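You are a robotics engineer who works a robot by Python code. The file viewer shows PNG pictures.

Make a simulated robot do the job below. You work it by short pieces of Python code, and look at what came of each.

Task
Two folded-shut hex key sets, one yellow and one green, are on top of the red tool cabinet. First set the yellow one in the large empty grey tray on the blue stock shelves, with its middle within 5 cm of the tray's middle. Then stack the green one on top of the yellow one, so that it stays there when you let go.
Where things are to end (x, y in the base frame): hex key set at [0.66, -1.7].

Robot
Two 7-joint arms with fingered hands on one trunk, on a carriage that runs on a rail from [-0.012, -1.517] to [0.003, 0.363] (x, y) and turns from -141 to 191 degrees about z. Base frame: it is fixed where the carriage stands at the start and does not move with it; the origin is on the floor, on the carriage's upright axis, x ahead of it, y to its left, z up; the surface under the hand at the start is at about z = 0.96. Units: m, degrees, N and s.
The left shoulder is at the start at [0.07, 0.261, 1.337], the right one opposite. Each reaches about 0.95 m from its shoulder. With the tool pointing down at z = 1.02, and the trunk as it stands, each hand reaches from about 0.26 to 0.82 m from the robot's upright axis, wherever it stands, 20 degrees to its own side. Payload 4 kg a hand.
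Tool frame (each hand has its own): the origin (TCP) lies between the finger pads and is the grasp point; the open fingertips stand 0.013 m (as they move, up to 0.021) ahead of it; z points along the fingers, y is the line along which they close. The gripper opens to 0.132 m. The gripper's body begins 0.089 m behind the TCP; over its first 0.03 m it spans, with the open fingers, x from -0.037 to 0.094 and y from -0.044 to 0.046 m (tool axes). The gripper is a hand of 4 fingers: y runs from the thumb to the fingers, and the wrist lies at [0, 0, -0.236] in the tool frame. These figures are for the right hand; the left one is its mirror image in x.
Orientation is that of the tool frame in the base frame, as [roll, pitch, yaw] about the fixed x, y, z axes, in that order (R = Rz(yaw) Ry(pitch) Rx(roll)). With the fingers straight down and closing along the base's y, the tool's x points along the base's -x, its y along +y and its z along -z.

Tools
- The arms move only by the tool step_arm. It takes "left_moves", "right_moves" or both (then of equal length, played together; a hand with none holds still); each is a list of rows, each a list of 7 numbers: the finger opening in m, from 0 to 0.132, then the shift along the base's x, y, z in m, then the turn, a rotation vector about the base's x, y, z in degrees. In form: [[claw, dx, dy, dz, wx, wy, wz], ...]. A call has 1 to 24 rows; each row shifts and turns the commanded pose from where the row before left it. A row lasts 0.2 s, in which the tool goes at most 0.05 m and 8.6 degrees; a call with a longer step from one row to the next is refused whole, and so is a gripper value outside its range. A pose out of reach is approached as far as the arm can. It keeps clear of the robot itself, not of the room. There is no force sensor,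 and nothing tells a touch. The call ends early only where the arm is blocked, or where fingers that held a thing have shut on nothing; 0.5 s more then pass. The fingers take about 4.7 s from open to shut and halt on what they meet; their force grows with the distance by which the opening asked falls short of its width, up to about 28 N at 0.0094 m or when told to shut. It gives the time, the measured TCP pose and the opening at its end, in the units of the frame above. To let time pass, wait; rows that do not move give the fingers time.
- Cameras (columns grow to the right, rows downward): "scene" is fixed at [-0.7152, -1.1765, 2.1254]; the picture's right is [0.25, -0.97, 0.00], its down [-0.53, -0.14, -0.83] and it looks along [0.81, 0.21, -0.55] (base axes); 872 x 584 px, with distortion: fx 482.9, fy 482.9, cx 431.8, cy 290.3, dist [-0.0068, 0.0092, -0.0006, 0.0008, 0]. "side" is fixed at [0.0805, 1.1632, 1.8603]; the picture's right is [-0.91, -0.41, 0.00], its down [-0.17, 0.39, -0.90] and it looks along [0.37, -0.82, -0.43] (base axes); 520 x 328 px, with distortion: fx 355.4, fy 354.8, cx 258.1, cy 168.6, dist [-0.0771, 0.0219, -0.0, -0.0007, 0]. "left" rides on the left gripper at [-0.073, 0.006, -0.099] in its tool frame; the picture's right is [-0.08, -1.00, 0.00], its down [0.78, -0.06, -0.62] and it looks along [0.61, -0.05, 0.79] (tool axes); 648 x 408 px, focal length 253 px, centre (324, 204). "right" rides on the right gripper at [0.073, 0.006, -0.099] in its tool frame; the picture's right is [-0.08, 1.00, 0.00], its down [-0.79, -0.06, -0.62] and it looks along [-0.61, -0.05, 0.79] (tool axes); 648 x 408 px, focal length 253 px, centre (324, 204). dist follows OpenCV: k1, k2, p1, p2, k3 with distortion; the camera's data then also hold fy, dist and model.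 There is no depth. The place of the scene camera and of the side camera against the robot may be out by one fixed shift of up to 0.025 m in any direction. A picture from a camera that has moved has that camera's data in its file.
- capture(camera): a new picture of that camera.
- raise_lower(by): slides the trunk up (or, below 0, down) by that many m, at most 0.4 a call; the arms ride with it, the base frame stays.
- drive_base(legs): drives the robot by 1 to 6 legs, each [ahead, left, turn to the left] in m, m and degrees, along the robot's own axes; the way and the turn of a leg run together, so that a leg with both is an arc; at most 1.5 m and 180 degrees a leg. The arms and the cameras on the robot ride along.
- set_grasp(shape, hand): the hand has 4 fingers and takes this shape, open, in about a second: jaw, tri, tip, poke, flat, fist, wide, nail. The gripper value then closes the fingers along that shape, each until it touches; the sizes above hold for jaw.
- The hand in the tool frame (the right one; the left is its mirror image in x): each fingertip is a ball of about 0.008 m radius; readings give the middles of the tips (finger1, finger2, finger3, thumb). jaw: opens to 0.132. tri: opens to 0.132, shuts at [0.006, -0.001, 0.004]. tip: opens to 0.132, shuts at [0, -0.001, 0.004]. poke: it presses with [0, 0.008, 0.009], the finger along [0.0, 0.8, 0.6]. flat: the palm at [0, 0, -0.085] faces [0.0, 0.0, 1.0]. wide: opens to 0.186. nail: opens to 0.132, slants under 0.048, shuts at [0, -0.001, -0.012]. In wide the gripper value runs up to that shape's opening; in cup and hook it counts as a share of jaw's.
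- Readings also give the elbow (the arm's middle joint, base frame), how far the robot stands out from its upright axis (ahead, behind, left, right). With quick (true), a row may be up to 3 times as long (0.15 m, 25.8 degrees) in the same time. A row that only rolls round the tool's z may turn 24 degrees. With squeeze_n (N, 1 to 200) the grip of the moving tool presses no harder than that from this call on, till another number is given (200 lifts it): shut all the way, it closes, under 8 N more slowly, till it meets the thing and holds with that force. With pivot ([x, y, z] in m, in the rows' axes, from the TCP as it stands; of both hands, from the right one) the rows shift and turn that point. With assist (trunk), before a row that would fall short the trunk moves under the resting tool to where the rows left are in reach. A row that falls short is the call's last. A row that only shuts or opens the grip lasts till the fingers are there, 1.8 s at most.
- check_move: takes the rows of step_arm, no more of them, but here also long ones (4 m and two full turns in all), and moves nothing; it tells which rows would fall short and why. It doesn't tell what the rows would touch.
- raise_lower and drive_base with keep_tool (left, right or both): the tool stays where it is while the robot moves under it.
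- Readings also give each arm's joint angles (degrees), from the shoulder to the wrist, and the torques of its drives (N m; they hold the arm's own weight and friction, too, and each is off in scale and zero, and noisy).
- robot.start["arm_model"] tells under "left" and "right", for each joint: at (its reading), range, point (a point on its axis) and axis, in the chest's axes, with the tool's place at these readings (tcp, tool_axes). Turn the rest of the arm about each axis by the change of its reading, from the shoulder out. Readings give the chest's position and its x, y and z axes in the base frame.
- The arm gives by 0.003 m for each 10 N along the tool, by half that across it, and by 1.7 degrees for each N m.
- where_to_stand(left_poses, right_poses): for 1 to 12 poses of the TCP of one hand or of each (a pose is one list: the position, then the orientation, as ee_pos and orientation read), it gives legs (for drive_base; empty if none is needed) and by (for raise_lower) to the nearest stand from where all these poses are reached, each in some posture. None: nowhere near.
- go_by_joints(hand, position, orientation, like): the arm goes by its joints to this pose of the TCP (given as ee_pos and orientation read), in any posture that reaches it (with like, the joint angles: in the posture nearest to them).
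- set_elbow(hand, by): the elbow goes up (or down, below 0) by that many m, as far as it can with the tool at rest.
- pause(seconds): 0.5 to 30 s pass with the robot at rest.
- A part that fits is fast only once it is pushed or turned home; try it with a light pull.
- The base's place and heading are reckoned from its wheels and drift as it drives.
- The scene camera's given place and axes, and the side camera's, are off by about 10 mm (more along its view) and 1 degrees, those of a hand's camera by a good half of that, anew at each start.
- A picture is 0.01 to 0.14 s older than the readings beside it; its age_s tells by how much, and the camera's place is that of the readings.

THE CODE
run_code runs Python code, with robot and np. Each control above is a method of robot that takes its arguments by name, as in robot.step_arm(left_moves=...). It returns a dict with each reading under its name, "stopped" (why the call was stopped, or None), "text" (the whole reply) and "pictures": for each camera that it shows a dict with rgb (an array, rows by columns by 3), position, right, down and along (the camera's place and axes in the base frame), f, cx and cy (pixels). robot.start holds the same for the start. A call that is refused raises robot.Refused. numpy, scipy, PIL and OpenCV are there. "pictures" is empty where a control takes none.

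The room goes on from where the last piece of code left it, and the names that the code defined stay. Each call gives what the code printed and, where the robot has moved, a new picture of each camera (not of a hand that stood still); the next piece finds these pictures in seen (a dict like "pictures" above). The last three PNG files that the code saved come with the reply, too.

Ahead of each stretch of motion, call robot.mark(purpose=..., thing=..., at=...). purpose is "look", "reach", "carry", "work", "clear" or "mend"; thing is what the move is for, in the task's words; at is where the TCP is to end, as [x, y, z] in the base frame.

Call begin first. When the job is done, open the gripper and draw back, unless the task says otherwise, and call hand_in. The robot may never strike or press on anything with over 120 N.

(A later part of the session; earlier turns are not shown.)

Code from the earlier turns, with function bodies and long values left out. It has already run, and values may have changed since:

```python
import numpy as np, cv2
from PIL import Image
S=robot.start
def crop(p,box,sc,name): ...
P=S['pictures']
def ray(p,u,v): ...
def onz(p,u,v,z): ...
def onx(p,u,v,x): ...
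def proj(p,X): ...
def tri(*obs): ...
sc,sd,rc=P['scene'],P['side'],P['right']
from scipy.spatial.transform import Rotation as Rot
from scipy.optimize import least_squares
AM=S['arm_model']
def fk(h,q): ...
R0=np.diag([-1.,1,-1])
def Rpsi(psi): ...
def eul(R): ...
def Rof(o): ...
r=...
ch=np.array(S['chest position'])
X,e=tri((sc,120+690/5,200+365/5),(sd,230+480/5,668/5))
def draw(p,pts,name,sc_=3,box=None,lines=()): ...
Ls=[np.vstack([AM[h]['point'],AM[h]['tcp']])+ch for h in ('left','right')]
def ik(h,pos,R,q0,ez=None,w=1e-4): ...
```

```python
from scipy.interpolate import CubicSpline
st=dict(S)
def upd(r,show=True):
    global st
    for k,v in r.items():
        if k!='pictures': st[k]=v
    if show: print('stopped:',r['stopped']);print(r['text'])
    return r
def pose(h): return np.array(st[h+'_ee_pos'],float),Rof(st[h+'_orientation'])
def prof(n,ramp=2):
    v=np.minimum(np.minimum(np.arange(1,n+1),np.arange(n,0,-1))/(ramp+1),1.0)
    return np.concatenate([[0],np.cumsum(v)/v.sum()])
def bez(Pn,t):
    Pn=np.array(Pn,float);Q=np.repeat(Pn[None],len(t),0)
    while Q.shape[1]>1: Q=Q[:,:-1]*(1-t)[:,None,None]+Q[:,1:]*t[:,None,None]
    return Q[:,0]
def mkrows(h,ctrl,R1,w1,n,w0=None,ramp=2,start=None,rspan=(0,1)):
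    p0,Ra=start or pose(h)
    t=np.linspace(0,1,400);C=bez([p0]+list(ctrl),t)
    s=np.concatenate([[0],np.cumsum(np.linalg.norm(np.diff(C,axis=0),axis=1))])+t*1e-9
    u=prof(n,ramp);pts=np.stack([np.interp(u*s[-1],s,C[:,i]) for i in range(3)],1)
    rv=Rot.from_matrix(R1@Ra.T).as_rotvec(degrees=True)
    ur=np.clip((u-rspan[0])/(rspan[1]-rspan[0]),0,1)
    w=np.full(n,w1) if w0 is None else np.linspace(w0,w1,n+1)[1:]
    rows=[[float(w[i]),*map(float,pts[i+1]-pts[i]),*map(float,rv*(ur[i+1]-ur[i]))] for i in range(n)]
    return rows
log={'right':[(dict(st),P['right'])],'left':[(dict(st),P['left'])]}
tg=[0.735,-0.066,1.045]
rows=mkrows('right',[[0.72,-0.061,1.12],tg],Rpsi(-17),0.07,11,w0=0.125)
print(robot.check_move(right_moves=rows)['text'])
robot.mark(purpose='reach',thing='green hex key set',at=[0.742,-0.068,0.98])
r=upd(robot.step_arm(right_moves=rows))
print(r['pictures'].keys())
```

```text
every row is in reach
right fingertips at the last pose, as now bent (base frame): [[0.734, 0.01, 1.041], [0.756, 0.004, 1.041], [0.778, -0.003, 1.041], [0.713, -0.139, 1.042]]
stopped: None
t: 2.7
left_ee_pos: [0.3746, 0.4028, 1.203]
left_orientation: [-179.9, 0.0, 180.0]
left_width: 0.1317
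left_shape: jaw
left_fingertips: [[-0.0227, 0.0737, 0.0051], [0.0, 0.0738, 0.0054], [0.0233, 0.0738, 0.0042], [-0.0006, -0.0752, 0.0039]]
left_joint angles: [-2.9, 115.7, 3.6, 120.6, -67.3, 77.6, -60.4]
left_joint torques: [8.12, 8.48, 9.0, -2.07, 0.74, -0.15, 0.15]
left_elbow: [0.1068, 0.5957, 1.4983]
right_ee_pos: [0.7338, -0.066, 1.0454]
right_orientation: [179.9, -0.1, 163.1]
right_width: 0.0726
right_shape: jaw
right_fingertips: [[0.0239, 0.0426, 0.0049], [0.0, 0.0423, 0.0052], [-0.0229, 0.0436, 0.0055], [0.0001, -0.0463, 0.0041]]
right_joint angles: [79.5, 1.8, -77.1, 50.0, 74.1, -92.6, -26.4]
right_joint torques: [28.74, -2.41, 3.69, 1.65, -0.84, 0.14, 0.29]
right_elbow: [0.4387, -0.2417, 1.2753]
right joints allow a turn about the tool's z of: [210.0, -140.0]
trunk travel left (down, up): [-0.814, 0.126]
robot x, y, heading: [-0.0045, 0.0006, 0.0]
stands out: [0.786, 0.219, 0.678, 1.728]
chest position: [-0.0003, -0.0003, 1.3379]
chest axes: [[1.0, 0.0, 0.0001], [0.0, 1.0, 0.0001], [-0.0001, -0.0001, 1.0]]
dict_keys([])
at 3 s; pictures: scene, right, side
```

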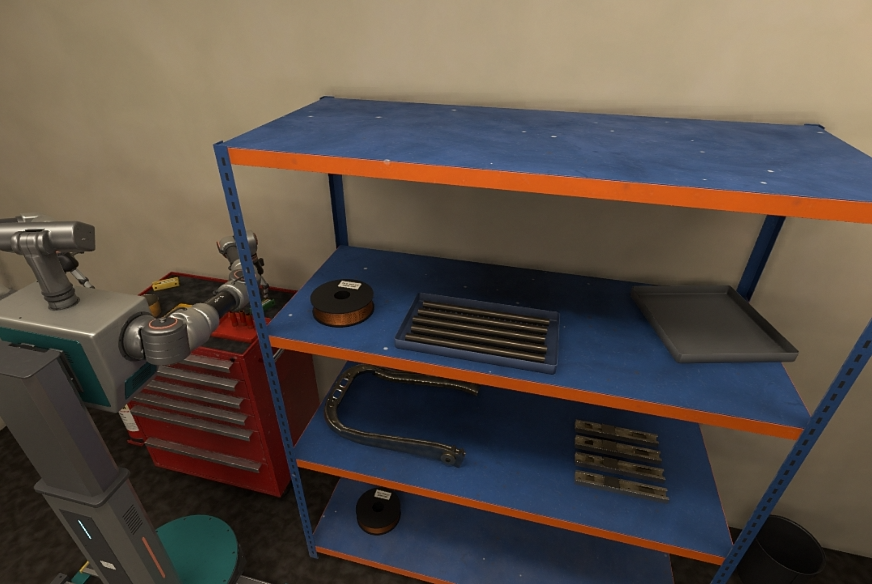

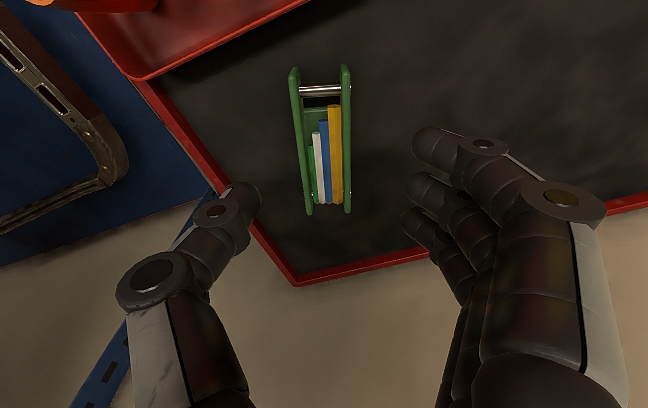

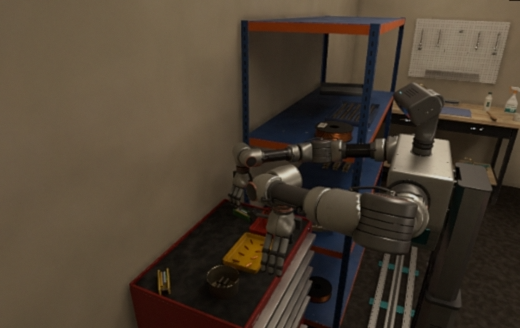

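```python
R1p=seen['right'];log['right'].append((dict(st),R1p))
print({k:v for k,v in R1p.items() if k!='rgb'})
crop(R1p,(270,55,380,225),6,'a.png')
def tips(h,s=None):
    s=s or st;return np.array(s[h+'_ee_pos'])+np.array(s[h+'_fingertips'])@Rof(s[h+'_orientation']).T
def bright(p,g=0.55):
    q=dict(p);q['rgb']=(255*(p['rgb']/255.)**g).astype(np.uint8);return q
draw(bright(R1p),tips('right'),'b.png',4,(190,100,490,300))
print(proj(R1p,tips('right')))
draw(bright(rc),tips('right',S),'c.png',3,(140,90,560,290))
print(proj(rc,tips('right',S)))
```

```text
{'position': array([ 0.666, -0.041,  1.146]), 'right': array([0.365, 0.931, 0.004]), 'down': array([ 0.733, -0.291,  0.615]), 'along': array([ 0.574, -0.221, -0.788]), 'f': 253.3, 'cx': 324.0, 'cy': 204.0, 'age_s': 0.019}
[[419.949 135.82 ]
 [411.706 181.544]
 [408.374 215.979]
 [235.374 194.456]]
[[487.958 133.146]
 [475.103 179.434]
 [462.662 215.963]
 [181.876 198.488]]
at 3 s; pictures: a.png, b.png, c.png
```

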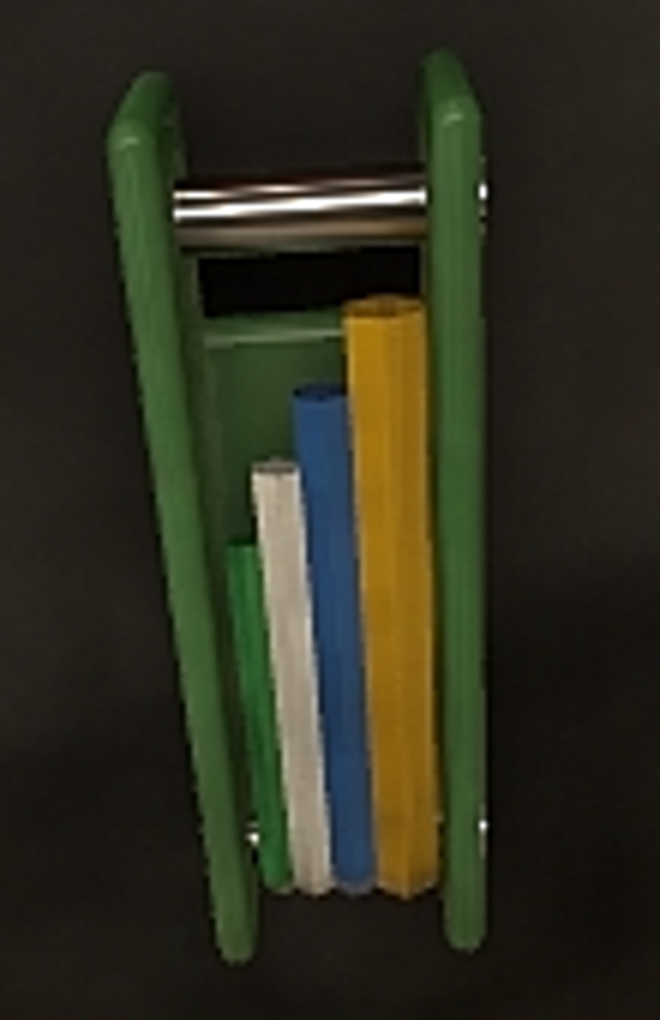

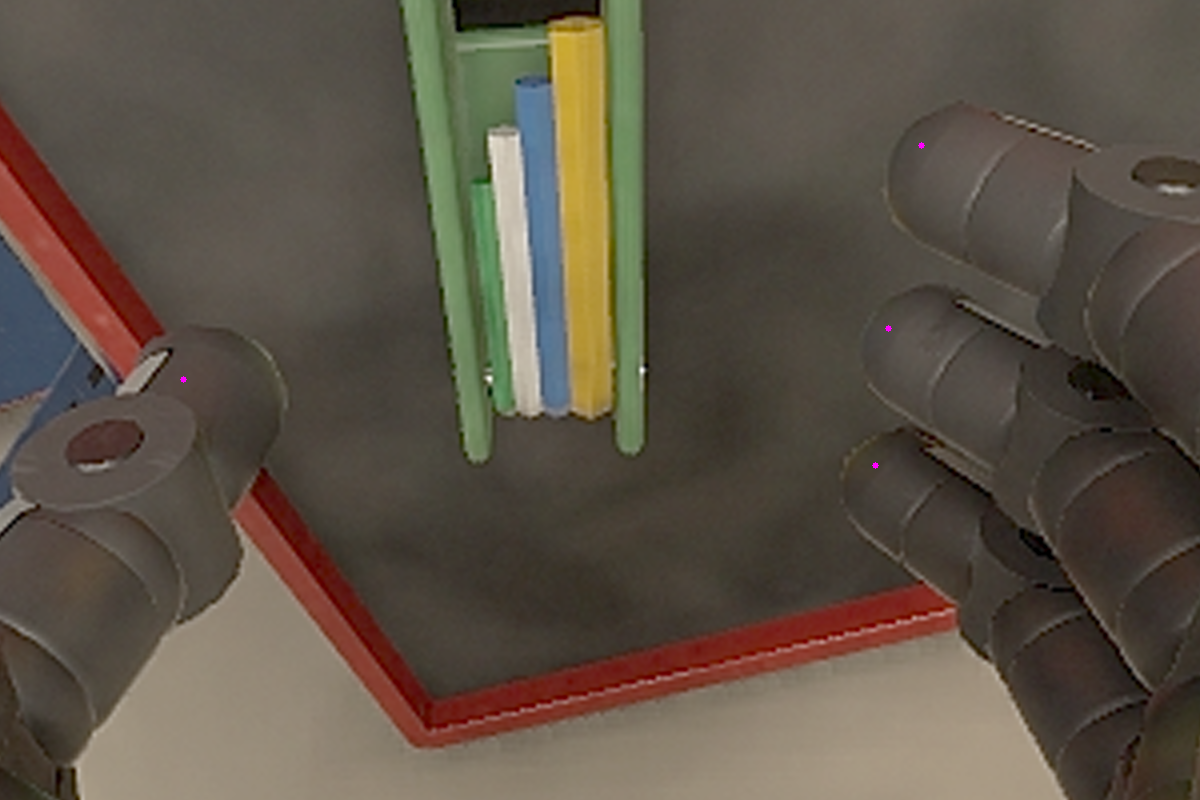

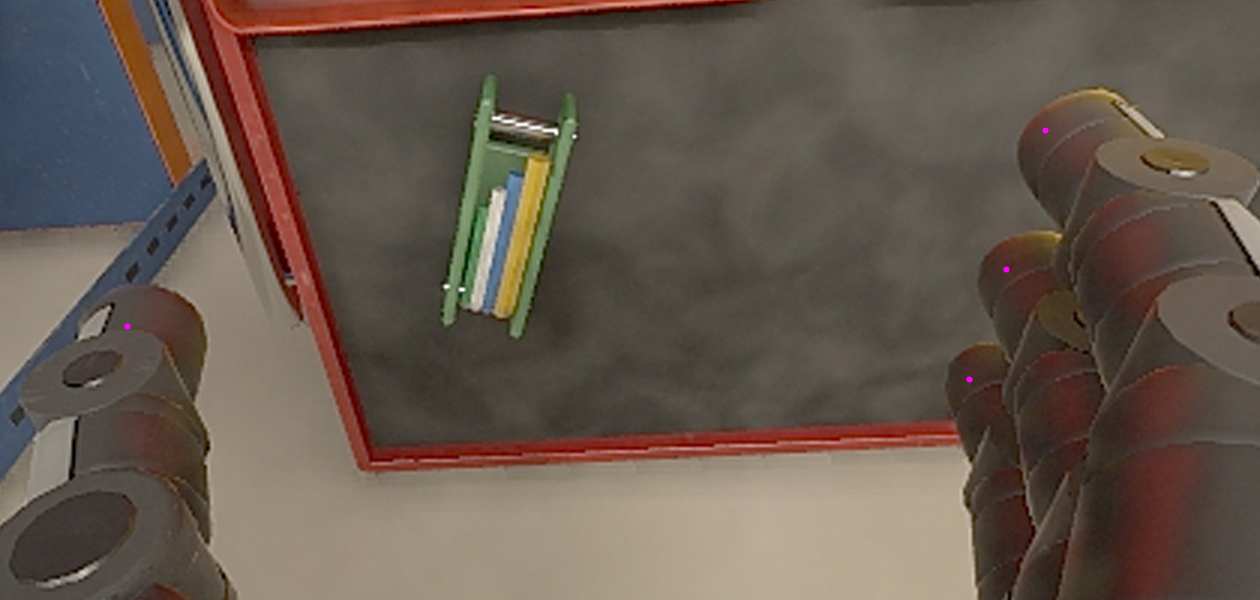

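```python
def corr(p,c):
    A=np.stack([p['right'],p['down'],p['along']],1);B=A@Rot.from_rotvec(c[3:6]).as_matrix()
    q=dict(p);q['position']=p['position']+A@c[:3];q['right'],q['down'],q['along']=B.T;return q
def cp(o,s,L): return np.array(L,float)/s+np.array(o,float)
def bundle(tipobs,feats,zpri=()):
    X0=np.array([tri(*[(p,*uv) for p,uv in f])[0] for f in feats])
    def f(x):
        c=x[:6];X=x[6:].reshape(-1,3);r=[*(c[:3]/0.004),*(c[3:]/np.radians(0.5))]
        for p,T,uv in tipobs: r+=list(((proj(corr(p,c),T)-uv)/2.0).ravel())
        for Xi,ff in zip(X,feats):
            for p,uv in ff: r+=list((proj(corr(p,c),Xi)[0]-uv)/0.7)
        for i,z,s in zpri: r.append((X[i,2]-z)/s)
        return r
    s=least_squares(f,np.concatenate([np.zeros(6),X0.ravel()]),x_scale=0.01)
    return s.x[:6],s.x[6:].reshape(-1,3),np.sqrt(np.mean(s.fun**2))
A0=np.vstack([cp((260,100),8,[(337,190),(560,243),(415,815),(234,780),(348,122),(557,170),(478,343),(416,388),(370,428)]),cp((140,90),3,[(372,447),(360,470)])])
A1=np.vstack([cp((270,55),6,[(127,140),(452,116),(466,945),(234,958),(152,75),(441,52),(385,313),(320,398),(274,472)]),cp((190,100),4,[(433,702),(418,747)])])
featsR=[[(rc,a),(R1p,b)] for a,b in zip(A0,A1)]
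tipR=[(R1p,tips('right'),cp((190,100),4,[(955,175),(922,345),(897,487),(222,392)])),(rc,tips('right',S),cp((140,90),3,[(1080,150),(1030,280),(992,388),(152,335)]))]
cR,X,e=bundle(tipR,featsR)
np.set_printoptions(precision=4,suppress=True,linewidth=160)
print(cR[:3],np.degrees(cR[3:]),e);print(X)
for z in (0.98,0.985,0.99):
    G=np.array([onz(corr(R1p,cR),*uv,z) for uv in A1[:4]]);d=(G[2]+G[3]-G[0]-G[1])/2
    print(z,G.mean(0),np.linalg.norm(d),np.degrees(np.arctan2(d[1],d[0])),np.linalg.norm(G[0]-G[1]),np.linalg.norm(G[2]-G[3]))
```

```text
[-0.0033 -0.003  -0.0007] [-0.3326 -0.4548 -0.3033] 0.39049725317676204
[[ 0.687  -0.0742  0.9837]
 [ 0.6963 -0.0442  0.9848]
 [ 0.7922 -0.0746  0.9883]
 [ 0.7782 -0.1022  0.9946]
 [ 0.6858 -0.0737  0.9593]
 [ 0.695  -0.0437  0.9604]
 [ 0.7129 -0.057   0.9791]
 [ 0.7179 -0.0664  0.9821]
 [ 0.7233 -0.074   0.9833]
 [ 0.8913 -0.1683  0.9568]
 [ 0.8983 -0.1753  0.9666]]
0.98 [ 0.7433 -0.0759  0.98  ] 0.10683959262897462 -17.65658542908435 0.03215297444308306 0.03302287902246226
0.985 [ 0.7408 -0.0749  0.985 ] 0.10359005037386229 -17.65658542908434 0.03117503689662327 0.032018483197577254
0.99 [ 0.7384 -0.0739  0.99  ] 0.10034050811874995 -17.65658542908434 0.030197099350163417 0.031014087372692286
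at 3 s; pictures: none, as the robot has not moved
```

```python
def brief(r):
    upd(r,False);print('stopped:',r['stopped'],'t',st['t'])
    for k in r:
        if k not in('text','pictures','stopped','t') and 'shape' not in k and 'axes' not in k: print(' ',k,r[k])
    return r
tg=[0.741,-0.074,0.979]
rows=mkrows('right',[[0.741,-0.074,1.02],tg],Rpsi(-17.7),0.055,6,w0=0.07)
print(robot.check_move(right_moves=rows)['text'])
robot.mark(purpose='reach',thing='green hex key set',at=tg)
r=brief(robot.step_arm(right_moves=rows+[[0,0,0,0,0,0,0]],squeeze_n=15))
```

```text
every row is in reach
right fingertips at the last pose, as now bent (base frame): [[0.733, -0.027, 0.974], [0.755, -0.034, 0.974], [0.777, -0.041, 0.974], [0.727, -0.12, 0.975]]
stopped: None t 6.0
  left_ee_pos [0.3747, 0.4029, 1.2029]
  left_orientation [-179.9, 0.0, 180.0]
  left_width 0.1317
  left_fingertips [[-0.0227, 0.0737, 0.0051], [0.0, 0.0738, 0.0054], [0.0233, 0.0738, 0.0042], [-0.0006, -0.0752, 0.0039]]
  left_joint angles [-2.9, 115.7, 3.6, 120.6, -67.3, 77.6, -60.4]
  left_joint torques [8.57, 9.17, 8.76, -1.76, 0.7, -0.19, 0.15]
  left_elbow [0.1068, 0.5957, 1.4983]
  right_ee_pos [0.7431, -0.0752, 0.9798]
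  right_orientation [-179.8, 0.0, 162.1]
  right_width 0.0319
  right_fingertips [[0.0231, 0.0243, 0.005], [-0.0011, 0.0246, 0.0052], [-0.0231, 0.0239, 0.0042], [0.0, -0.0246, 0.0029]]
  right_joint angles [75.3, -2.1, -78.8, 39.3, 71.6, -86.1, -31.4]
  right_joint torques [29.02, -2.71, 2.52, 1.42, -0.91, 0.13, 0.21]
  right_elbow [0.4294, -0.2175, 1.2503]
  right joints allow a turn about the tool's z of [210.0, -140.0]
  trunk travel left (down, up) [-0.814, 0.126]
  robot x, y, heading [-0.0045, 0.0006, 0.0]
  stands out [0.792, 0.219, 0.679, 1.728]
  chest position [-0.0002, -0.0001, 1.3379]
at 6 s; pictures: scene, right, side
```

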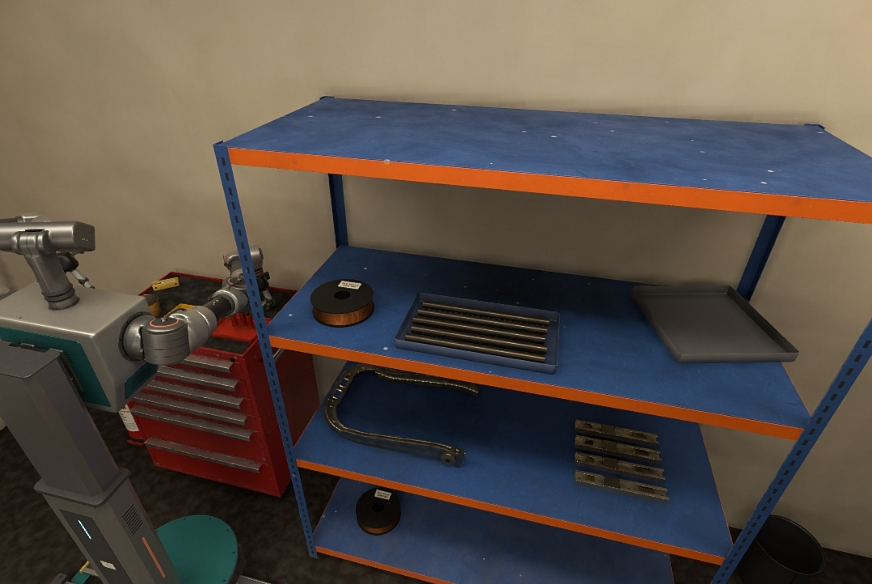

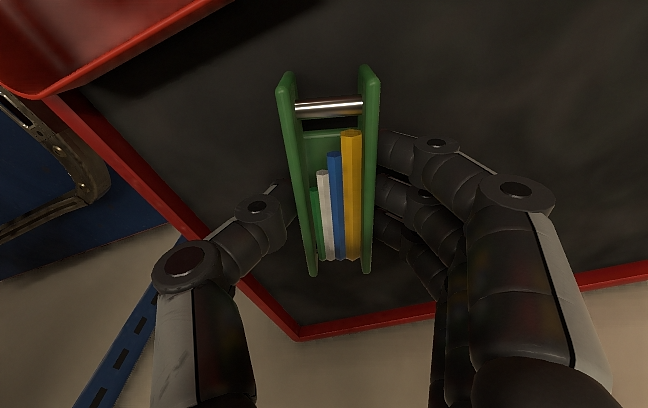

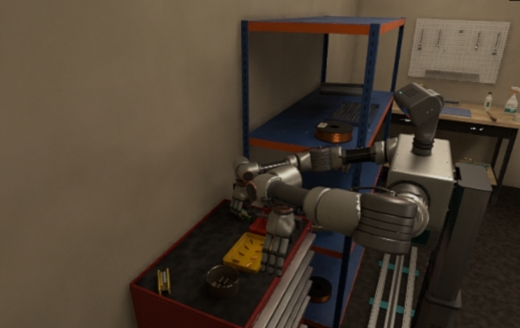

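```python
R2p=seen['right'];log['right'].append((dict(st),R2p));stG=dict(st)
cmd={'right':(np.array([0.7425,-0.0745,0.979]),Rpsi(-17.8)),'left':pose('left')}
def adv(h,rows):
    p,R=cmd[h];p=p.copy()
    for w in rows: p=p+w[1:4];R=Rot.from_rotvec(w[4:7],degrees=True).as_matrix()@R
    cmd[h]=(p,R)
tg=[0.715,-0.085,1.15]
rows=mkrows('right',[[0.7425,-0.0745,1.08],tg],Rpsi(-17.8),0,8,start=cmd['right'])
print(robot.check_move(right_moves=rows)['text'])
robot.mark(purpose='carry',thing='green hex key set',at=tg)
r=brief(robot.step_arm(right_moves=rows));adv('right',rows)
crop(R2p,(260,55,400,285),5,'a.png')
```

```text
every row is in reach
right fingertips at the last pose, as now bent (base frame): [[0.7, -0.056, 1.145], [0.722, -0.063, 1.145], [0.744, -0.07, 1.145], [0.707, -0.109, 1.147]]
stopped: None t 8.0
  left_ee_pos [0.3747, 0.4029, 1.203]
  left_orientation [-179.9, 0.0, 180.0]
  left_width 0.1317
  left_fingertips [[-0.0227, 0.0737, 0.0051], [0.0, 0.0738, 0.0054], [0.0233, 0.0738, 0.0042], [-0.0006, -0.0752, 0.0039]]
  left_joint angles [-2.7, 115.8, 3.7, 120.6, -67.1, 77.8, -60.5]
  left_joint torques [7.47, 9.13, 8.58, -1.67, 0.7, -0.18, 0.05]
  left_elbow [0.1116, 0.5949, 1.4939]
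  right_ee_pos [0.715, -0.0859, 1.1503]
  right_orientation [-179.8, 0.1, 162.1]
  right_width 0.0316
  right_fingertips [[0.0231, 0.0243, 0.005], [-0.0011, 0.0246, 0.0052], [-0.0231, 0.0239, 0.0042], [0.0, -0.0246, 0.0029]]
  right_joint angles [86.5, 8.4, -73.8, 62.9, 79.4, -102.4, -19.2]
  right_joint torques [29.98, -2.31, 5.36, 1.03, -0.84, 0.05, 0.21]
  right_elbow [0.4435, -0.2848, 1.3225]
  right joints allow a turn about the tool's z of [190.0, -150.0]
  trunk travel left (down, up) [-0.814, 0.126]
  robot x, y, heading [-0.0045, 0.0006, 0.0]
  stands out [0.765, 0.219, 0.678, 1.728]
  chest position [-0.0002, 0.0002, 1.3361]
at 8 s; pictures: scene, right, side, a.png
```

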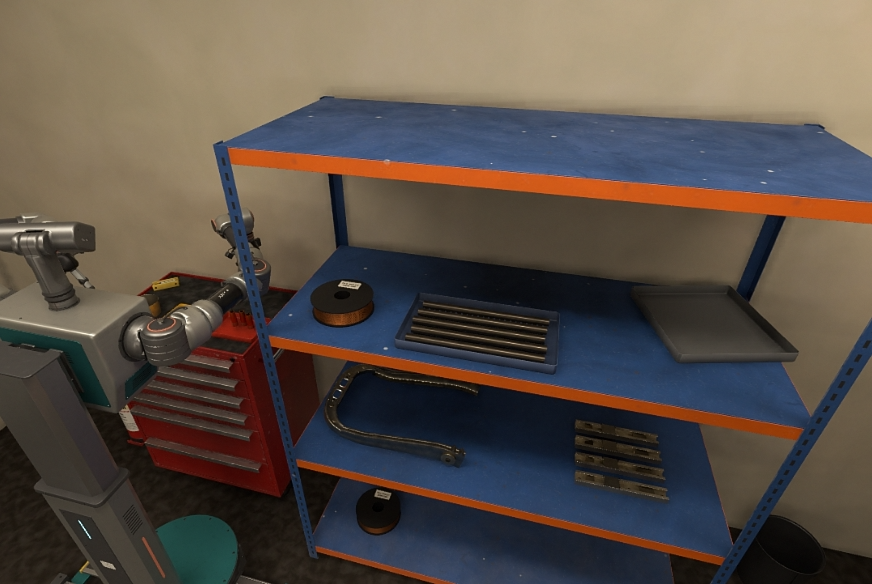

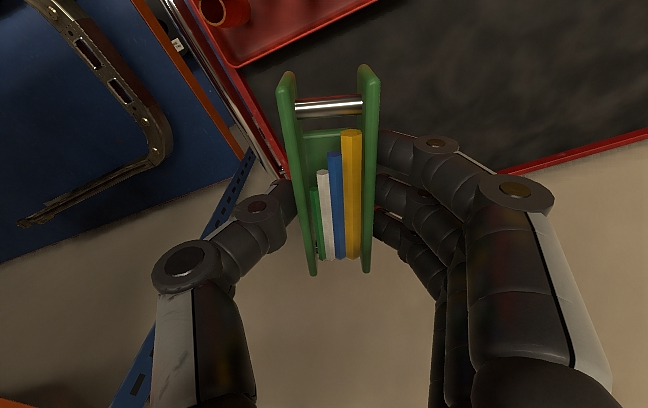

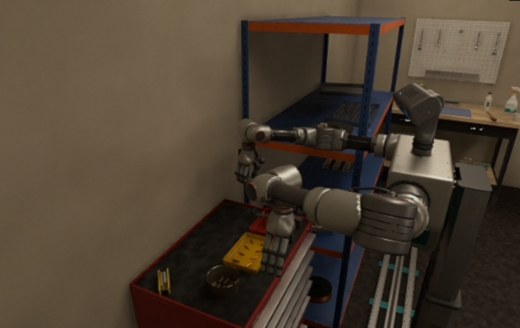

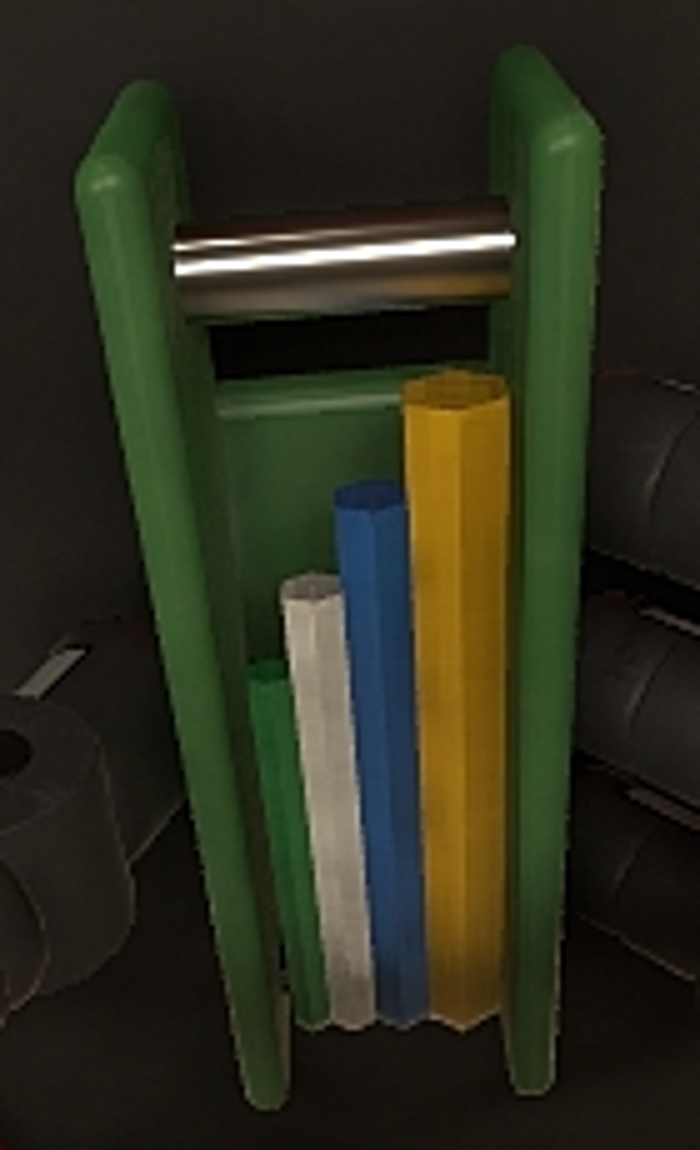

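```python
def Rz(a): return Rot.from_euler('z',a,degrees=True).as_matrix()
np.set_printoptions(precision=3,suppress=True,linewidth=170)
def body(h,q):
    p,R,pts=fk(h,q)
    m=AM[h];Rc=np.eye(3)
    for i in range(5):
        a=np.array(m['axis'][i]);Rc=Rc@Rot.from_rotvec(a/np.linalg.norm(a)*np.radians(q[i]-m['at'][i])).as_matrix()
    a6=Rc@np.array(m['axis'][5]);ring=pts[5]+a6*(0.12 if h=='left' else -0.12)
    cam=p+R@np.array([0.094 if h=='right' else -0.094,0,-0.1])
    return dict(tcp=p,R=R,el=pts[3],wr=pts[5],ring=ring,cam=cam)
B=np.array([0.003,0.33,1.337]);H=-10
qL=np.array(st['left_joint angles'])
for ez in (-0.03,0.05,0.12):
    q1,e,el=ik('left',Rz(-H)@(np.array([0.745,0.44,1.10])-B),Rpsi(-50-H),[85,20,-75,50,-100,100,-117],ez)
    print(q1,e)
    for s in np.linspace(0,1,7):
        b=body('left',qL+(q1-qL)*s);W=lambda v:Rz(H)@v+B
        print('  ',W(b['tcp']),b['R'][:,2],W(b['el']),W(b['ring']))
print('bench',onz(sd,504,185,0),onz(sd,519,128,0.9),onz(sd,395,110,0.9))
print('left cam floor',onz(P['left'],80,180,0),onz(P['left'],220,200,0),onz(P['left'],390,300,0),onz(P['left'],80,115,0))
```

```text
[  83.636   25.091  -73.573   48.564 -103.459   96.345 -108.104] 5.203742315556488e-09
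   [0.442 0.663 1.205] [-0.001 -0.    -1.   ] [0.214 0.898 1.499] [0.518 0.755 1.441]
   [0.498 0.718 1.182] [ 0.109 -0.141 -0.984] [0.198 0.933 1.406] [0.532 0.862 1.402]
   [0.549 0.731 1.128] [ 0.143 -0.269 -0.953] [0.225 0.932 1.313] [0.565 0.909 1.324]
   [0.604 0.689 1.073] [ 0.106 -0.357 -0.928] [0.287 0.895 1.246] [0.628 0.884 1.251]
   [0.657 0.607 1.042] [ 0.027 -0.36  -0.933] [0.366 0.829 1.221] [0.706 0.797 1.22 ]
   [0.704 0.516 1.05 ] [-0.032 -0.241 -0.97 ] [0.439 0.741 1.244] [0.774 0.674 1.25 ]
   [0.745 0.44  1.1  ] [-0. -0. -1.] [0.484 0.643 1.307] [0.809 0.542 1.336]
[ 100.543   23.845 -117.957   49.175  -66.892   79.055 -109.299] 8.963420280736062e-08
   [0.442 0.663 1.205] [-0.001 -0.    -1.   ] [0.214 0.898 1.499] [0.518 0.755 1.441]
   [0.483 0.701 1.166] [ 0.058 -0.26  -0.964] [0.195 0.935 1.402] [0.528 0.87  1.365]
   [0.526 0.682 1.101] [ 0.057 -0.471 -0.88 ] [0.228 0.931 1.307] [0.564 0.896 1.253]
   [0.571 0.611 1.044] [-0.023 -0.578 -0.816] [0.301 0.888 1.249] [0.629 0.838 1.168]
   [0.616 0.523 1.017] [-0.129 -0.536 -0.834] [0.387 0.817 1.246] [0.703 0.736 1.148]
   [0.668 0.46  1.028] [-0.151 -0.333 -0.931] [0.455 0.73  1.297] [0.768 0.631 1.204]
   [0.745 0.44  1.1  ] [ 0.  0. -1.] [0.482 0.638 1.387] [0.806 0.543 1.336]
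[ 110.446   17.64  -147.      52.514  -40.269   67.944 -115.797] 0.00017962205171668348
   [0.442 0.663 1.205] [-0.001 -0.    -1.   ] [0.214 0.898 1.499] [0.518 0.755 1.441]
   [0.47  0.682 1.154] [ 0.019 -0.357 -0.934] [0.195 0.936 1.393] [0.524 0.87  1.333]
   [0.505 0.635 1.086] [-0.013 -0.621 -0.784] [0.237 0.927 1.294] [0.558 0.87  1.196]
   [0.54  0.541 1.032] [-0.134 -0.721 -0.679] [0.319 0.875 1.242] [0.617 0.783 1.105]
   [0.572 0.453 1.001] [-0.262 -0.64  -0.722] [0.409 0.795 1.256] [0.682 0.677 1.091]
   [0.634 0.419 1.006] [-0.25  -0.386 -0.888] [0.469 0.702 1.329] [0.747 0.599 1.164]
   [0.745 0.44  1.1  ] [ 0.  0. -1.] [0.476 0.61  1.438] [0.794 0.55  1.336]
bench [-1.074 -3.195  0.   ] [-0.839 -2.407  0.9  ] [ 0.235 -2.504  0.9  ]
left cam floor [-0.498  1.823  0.   ] [-0.586  1.002  0.   ] [-1.642 -0.367  0.   ] [-0.087  1.622  0.   ]
at 8 s; pictures: none, as the robot has not moved
```

```python
robot.mark(purpose='reach',thing='yellow hex key set',at=[0.76,0.43,0.98])
r=brief(robot.drive_base(legs=[[-0.026,0.33,-10]]))
print(st['chest axes'])
```

```text
stopped: None t 10.8
  left_ee_pos [0.4425, 0.666, 1.2016]
  left_orientation [-180.0, -0.1, 169.9]
  left_width 0.1317
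  left_fingertips [[-0.0227, 0.0737, 0.0051], [0.0, 0.0738, 0.0054], [0.0233, 0.0738, 0.0042], [-0.0006, -0.0752, 0.0039]]
  left_joint angles [-2.7, 115.8, 3.6, 120.6, -67.1, 77.7, -60.5]
  left_joint torques [7.78, 8.83, 9.18, -1.72, 0.65, -0.17, 0.06]
  left_elbow [0.2153, 0.8996, 1.4971]
  right_ee_pos [0.6912, 0.1233, 1.1501]
  right_orientation [-179.7, 0.0, 152.0]
  right_width 0.0316
  right_fingertips [[0.0231, 0.0243, 0.005], [-0.0011, 0.0246, 0.0052], [-0.0231, 0.0239, 0.0042], [0.0, -0.0246, 0.0029]]
  right_joint angles [86.5, 8.3, -73.8, 62.8, 79.4, -102.5, -19.3]
  right_joint torques [29.9, -1.34, 5.25, 1.23, -0.99, 0.11, 0.21]
  right_elbow [0.3861, -0.0274, 1.3213]
  trunk travel left (down, up) [-0.813, 0.127]
  robot x, y, heading [0.0001, 0.3381, -10.3]
  stands out [0.765, 0.218, 0.678, 2.052]
  chest position [0.002, 0.3348, 1.3359]
[[0.9844, -0.1758, -0.0001], [0.1758, 0.9844, 0.0], [0.0001, 0.0, 1.0]]
at 11 s; pictures: scene, right, left, side
```

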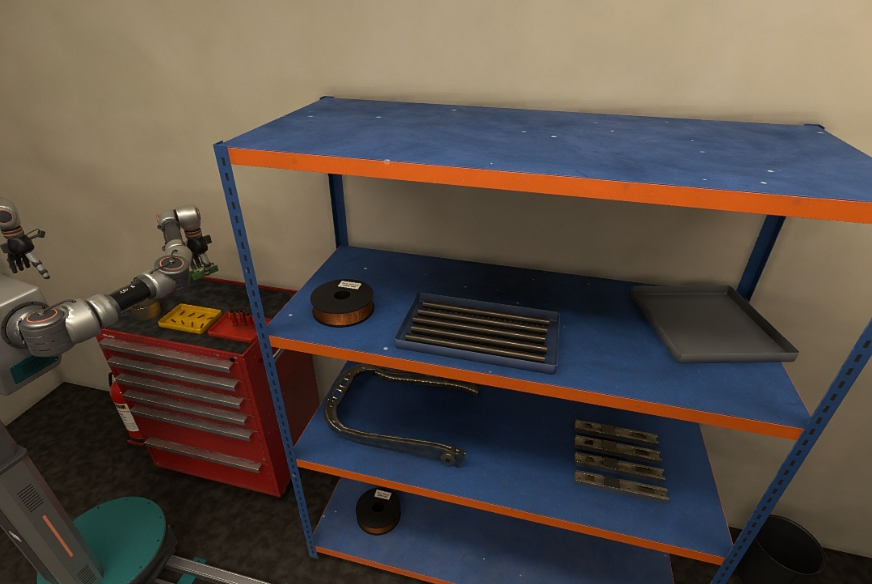

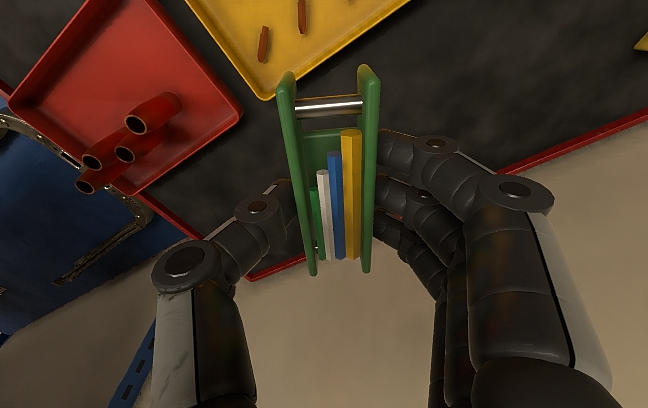

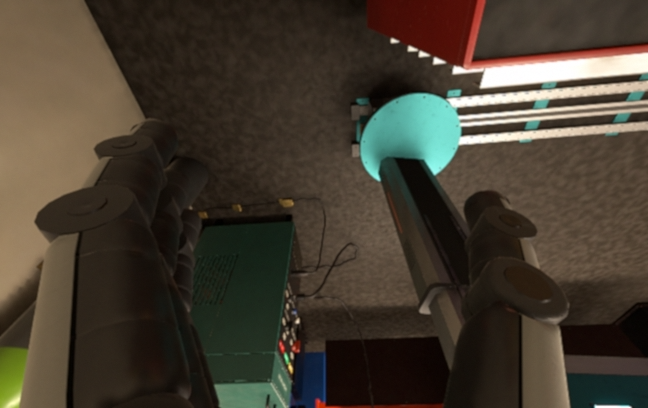

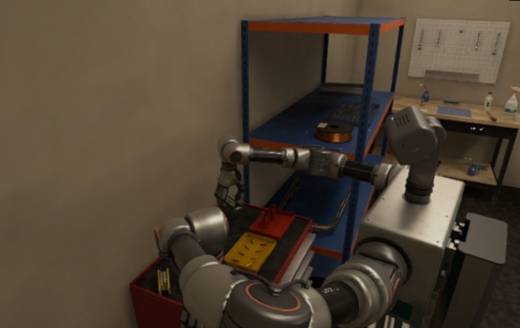

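```python
R3p=seen['right'];L1p=seen['left'];stL1=dict(st)
print('yellow corner by right cam',onz(corr(R3p,cR),634,48,0.985))
print('cab front-left corner',onz(L1p,467,65,0.967),'machine',onz(L1p,293,215,0),onz(L1p,203,220,0))
def chest(): return np.array(st['chest position']),np.array(st['chest axes']).T
def ikw(h,pos,R,q0,ez=None):
    c,A=chest();return ik(h,A.T@(np.array(pos)-c),A.T@R,q0,ez)
tg=[0.745,0.44,1.14]
q1,e,el=ikw('left',tg,Rpsi(-50),[85,20,-75,50,-100,100,-117],-0.01);print(q1,e)
c,A=chest();qL=np.array(st['left_joint angles'])
for s in np.linspace(0,1,7): print(A@body('left',qL+(q1-qL)*s)['tcp']+c)
robot.mark(purpose='reach',thing='yellow hex key set',at=[0.76,0.43,0.98])
r=brief(robot.go_by_joints(hand='left',position=tg,orientation=eul(Rpsi(-50)),like=q1.tolist()))
```

```text
yellow corner by right cam [0.795 0.371 0.985]
cab front-left corner [0.444 0.497 0.967] machine [-0.575  0.977  0.   ] [-0.559  1.601  0.   ]
[  86.816   24.215  -72.248   47.505 -103.406  100.033 -108.217] 4.529037893061669e-09
[0.441 0.666 1.203]
[0.499 0.722 1.184]
[0.551 0.735 1.135]
[0.607 0.692 1.085]
[0.662 0.609 1.063]
[0.709 0.516 1.08 ]
[0.745 0.44  1.14 ]
stopped: None t 14.3
  left_ee_pos [0.7442, 0.4396, 1.1402]
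  left_orientation [-179.8, -0.1, 129.8]
  left_width 0.1318
  left_fingertips [[-0.0227, 0.0737, 0.0051], [0.0, 0.0738, 0.0054], [0.0233, 0.0738, 0.0042], [-0.0006, -0.0752, 0.0039]]
  left_joint angles [86.9, 24.2, -72.1, 47.3, -103.3, 100.2, -108.4]
  left_joint torques [24.12, 0.37, 8.33, 2.53, 0.65, -0.33, 0.15]
  left_elbow [0.4833, 0.638, 1.3261]
  right_ee_pos [0.6913, 0.1234, 1.15]
  right_orientation [-179.7, 0.0, 152.0]
  right_width 0.0316
  right_fingertips [[0.0231, 0.0243, 0.005], [-0.0011, 0.0246, 0.0052], [-0.0231, 0.0239, 0.0042], [0.0, -0.0246, 0.0029]]
  right_joint angles [86.5, 8.3, -73.8, 62.8, 79.4, -102.5, -19.3]
  right_joint torques [29.4, -1.28, 5.52, 1.27, -0.95, 0.12, 0.24]
  right_elbow [0.3861, -0.0274, 1.3213]
  trunk travel left (down, up) [-0.813, 0.127]
  robot x, y, heading [0.0001, 0.3381, -10.3]
  stands out [0.801, 0.219, 0.463, 2.052]
  chest position [0.0021, 0.335, 1.336]
at 14 s; pictures: scene, left, side
```

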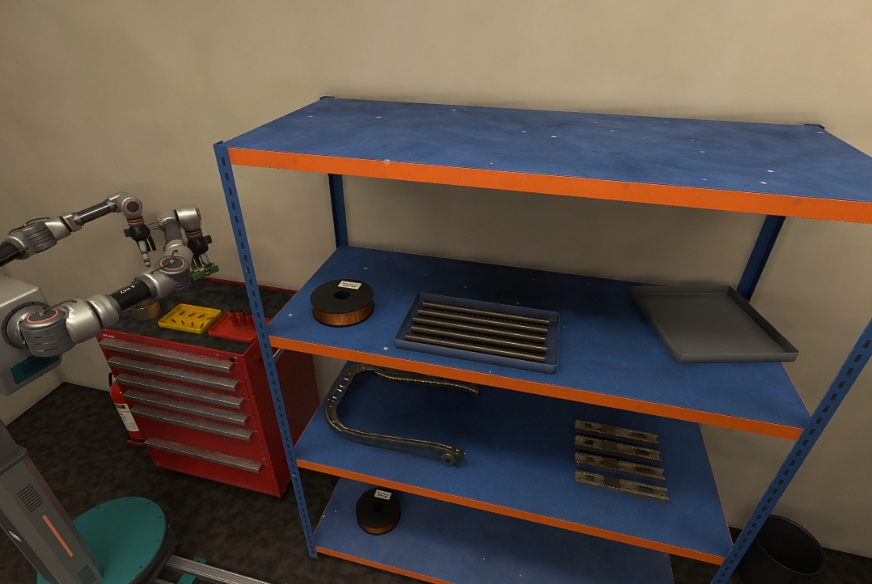

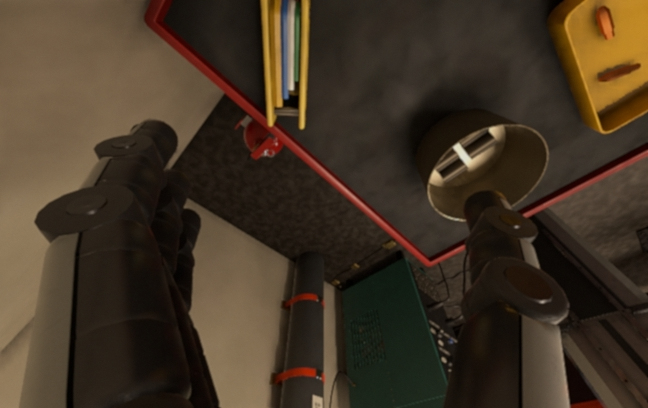

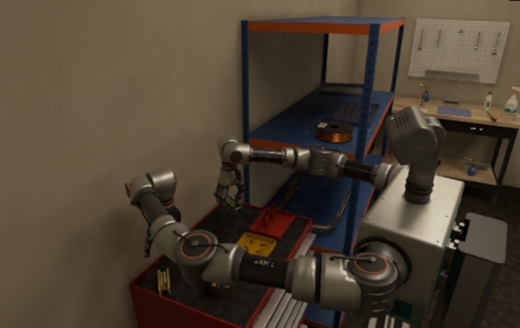

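```python
L2p=seen['left'];stL2=dict(st)
crop(bright(L2p,0.7),(240,0,340,140),7,'a.png')
draw(bright(L2p),tips('left'),'b.png',3,(100,90,560,290))
np.set_printoptions(precision=4)
for uv in [(270.5,126),(302,128),(263.5,0),(307.5,0)]: print(onz(L2p,*uv,0.985))
print(onz(L2p,146,20,0.967),onz(L2p,428,266,0.967))
```

```text
[0.7688 0.4948 0.985 ]
[0.7442 0.4737 0.985 ]
[0.8341 0.4172 0.985 ]
[0.8095 0.393  0.985 ]
[0.9016 0.5021 0.967 ] [0.4271 0.5115 0.967 ]
at 14 s; pictures: a.png, b.png
```

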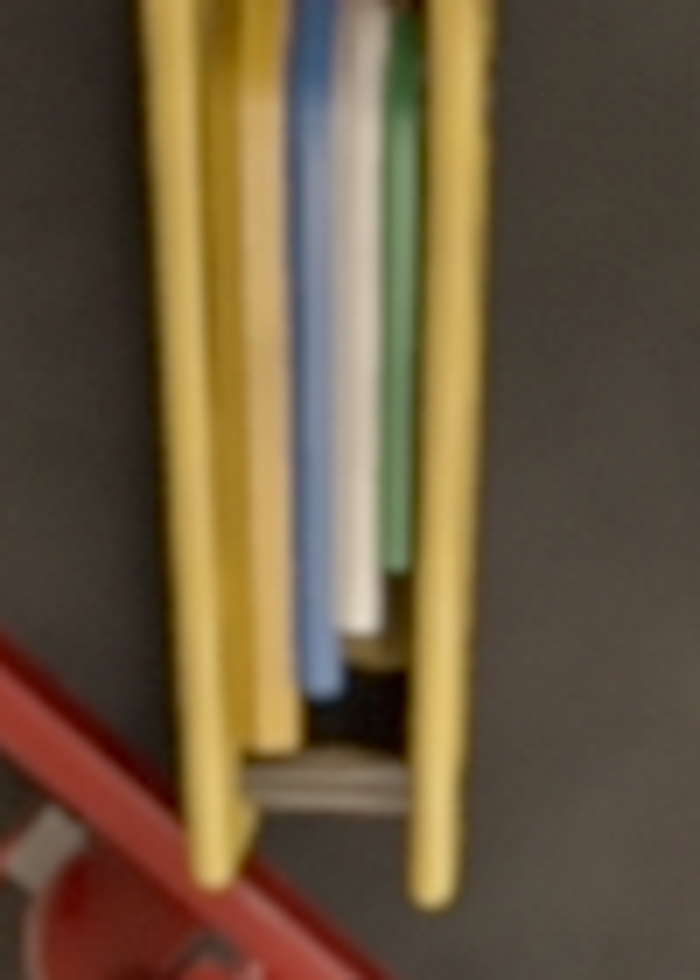

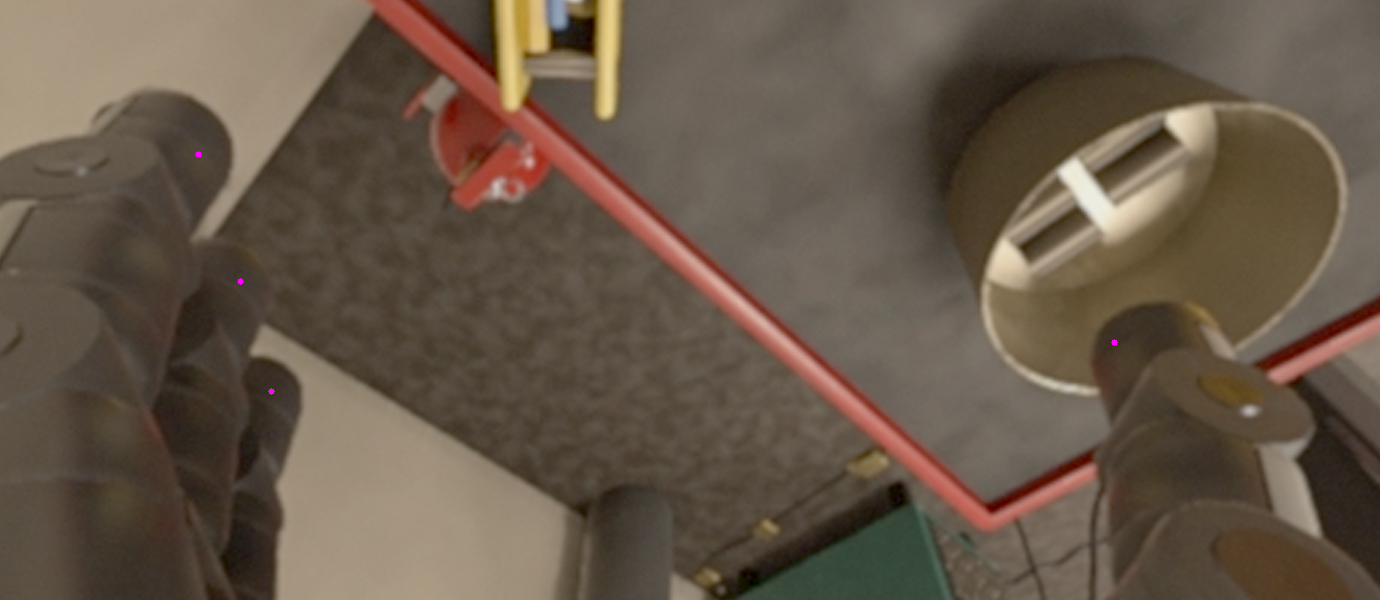

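```python
print('wall',onz(L2p,100+378/3,90+20/3,0),onz(L2p,100+225/3,90+225/3,0),onz(L1p,85,3,0),onz(L1p,145,117,0))
cmd['left']=(np.array([0.745,0.44,1.14]),Rpsi(-50))
tg=[0.789,0.439,1.04]
rows=mkrows('left',[[0.783,0.439,1.11],tg],Rpsi(-50.4),0.07,10,w0=0.12,start=cmd['left'])
ck=robot.check_move(left_moves=rows+[[0.06,0.002,0,-0.03,0,0,0]]*2);print(ck['text'])
if 'every row' in ck['text'] and onz(L2p,100+378/3,90+20/3,0)[0]>0.89:
    robot.mark(purpose='reach',thing='yellow hex key set',at=[0.79,0.44,0.98])
    r=brief(robot.step_arm(left_moves=rows));adv('left',rows)
```

```text
wall [0.8867 0.944  0.    ] [0.8969 1.4597 0.    ] [0.6172 1.6165 0.    ] [0.1557 1.6205 0.    ]
every row is in reach
left fingertips at the last pose, as now bent (base frame): [[0.865, 0.468, 0.975], [0.85, 0.486, 0.975], [0.835, 0.504, 0.975], [0.734, 0.391, 0.976]]
at 14 s; pictures: scene, side
```

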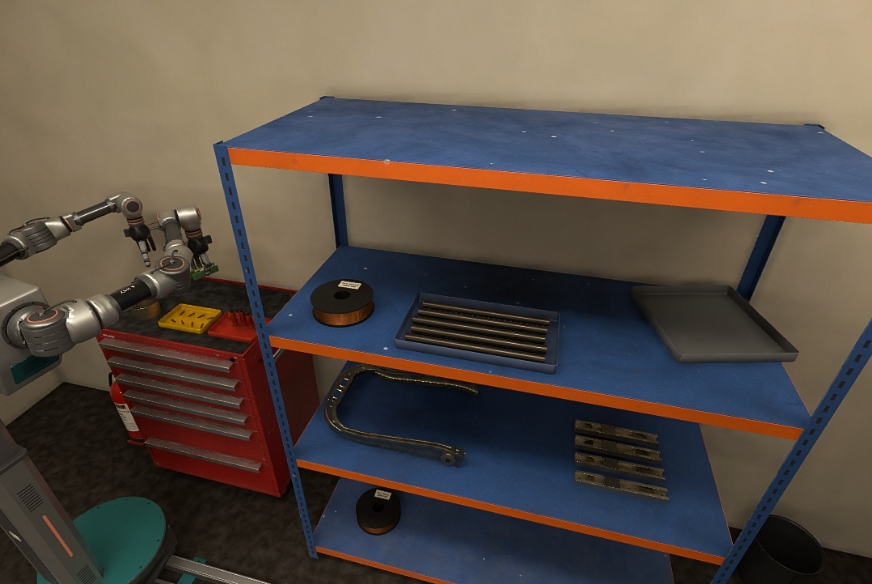

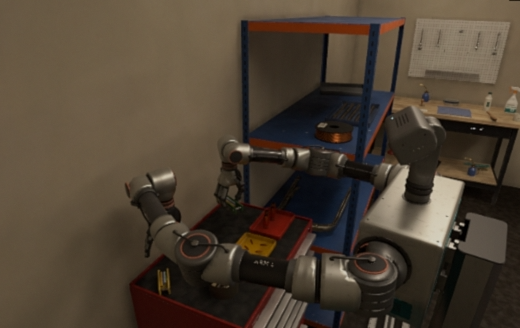

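```python
tg=[0.787,0.44,1.04]
rows=mkrows('left',[[0.78,0.44,1.11],tg],Rpsi(-50.4),0.07,10,w0=0.12,start=cmd['left'])
robot.mark(purpose='reach',thing='yellow hex key set',at=[0.79,0.44,0.98])
r=brief(robot.step_arm(left_moves=rows));adv('left',rows)
L3p=robot.capture(camera='left')['pictures']['left'];stL3=dict(st)
crop(bright(L3p,0.7),(260,20,390,220),5,'a.png')
draw(bright(L3p),tips('left'),'b.png',4,(160,100,460,300))
```

```text
stopped: None t 16.8
  left_ee_pos [0.7866, 0.4391, 1.0403]
  left_orientation [-179.9, -0.1, 129.3]
  left_width 0.0749
  left_fingertips [[-0.0235, 0.0438, 0.0045], [-0.0003, 0.0446, 0.005], [0.0231, 0.0437, 0.005], [-0.0001, -0.0479, 0.0043]]
  left_joint angles [81.7, 15.6, -73.8, 26.5, -106.0, 89.1, -120.6]
  left_joint torques [25.5, 0.34, 5.5, 2.36, 0.7, -0.24, 0.17]
  left_elbow [0.4866, 0.5853, 1.294]
  right_ee_pos [0.6913, 0.1229, 1.1499]
  right_orientation [-179.8, 0.0, 152.0]
  right_width 0.0314
  right_fingertips [[0.0228, 0.023, 0.0056], [-0.0003, 0.023, 0.0053], [-0.0231, 0.0234, 0.0052], [-0.0001, -0.0264, 0.0046]]
  right_joint angles [86.5, 8.3, -73.8, 62.8, 79.4, -102.5, -19.3]
  right_joint torques [29.69, -1.67, 5.36, 1.11, -0.94, 0.12, 0.26]
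  right_elbow [0.3861, -0.0274, 1.3213]
  left joints allow a turn about the tool's z of [50.0, -290.0]
  trunk travel left (down, up) [-0.813, 0.127]
  robot x, y, heading [0.0001, 0.338, -10.3]
  stands out [0.841, 0.218, 0.401, 2.052]
  chest position [0.0021, 0.3346, 1.336]
at 17 s; pictures: scene, left, side, a.png, b.png
```

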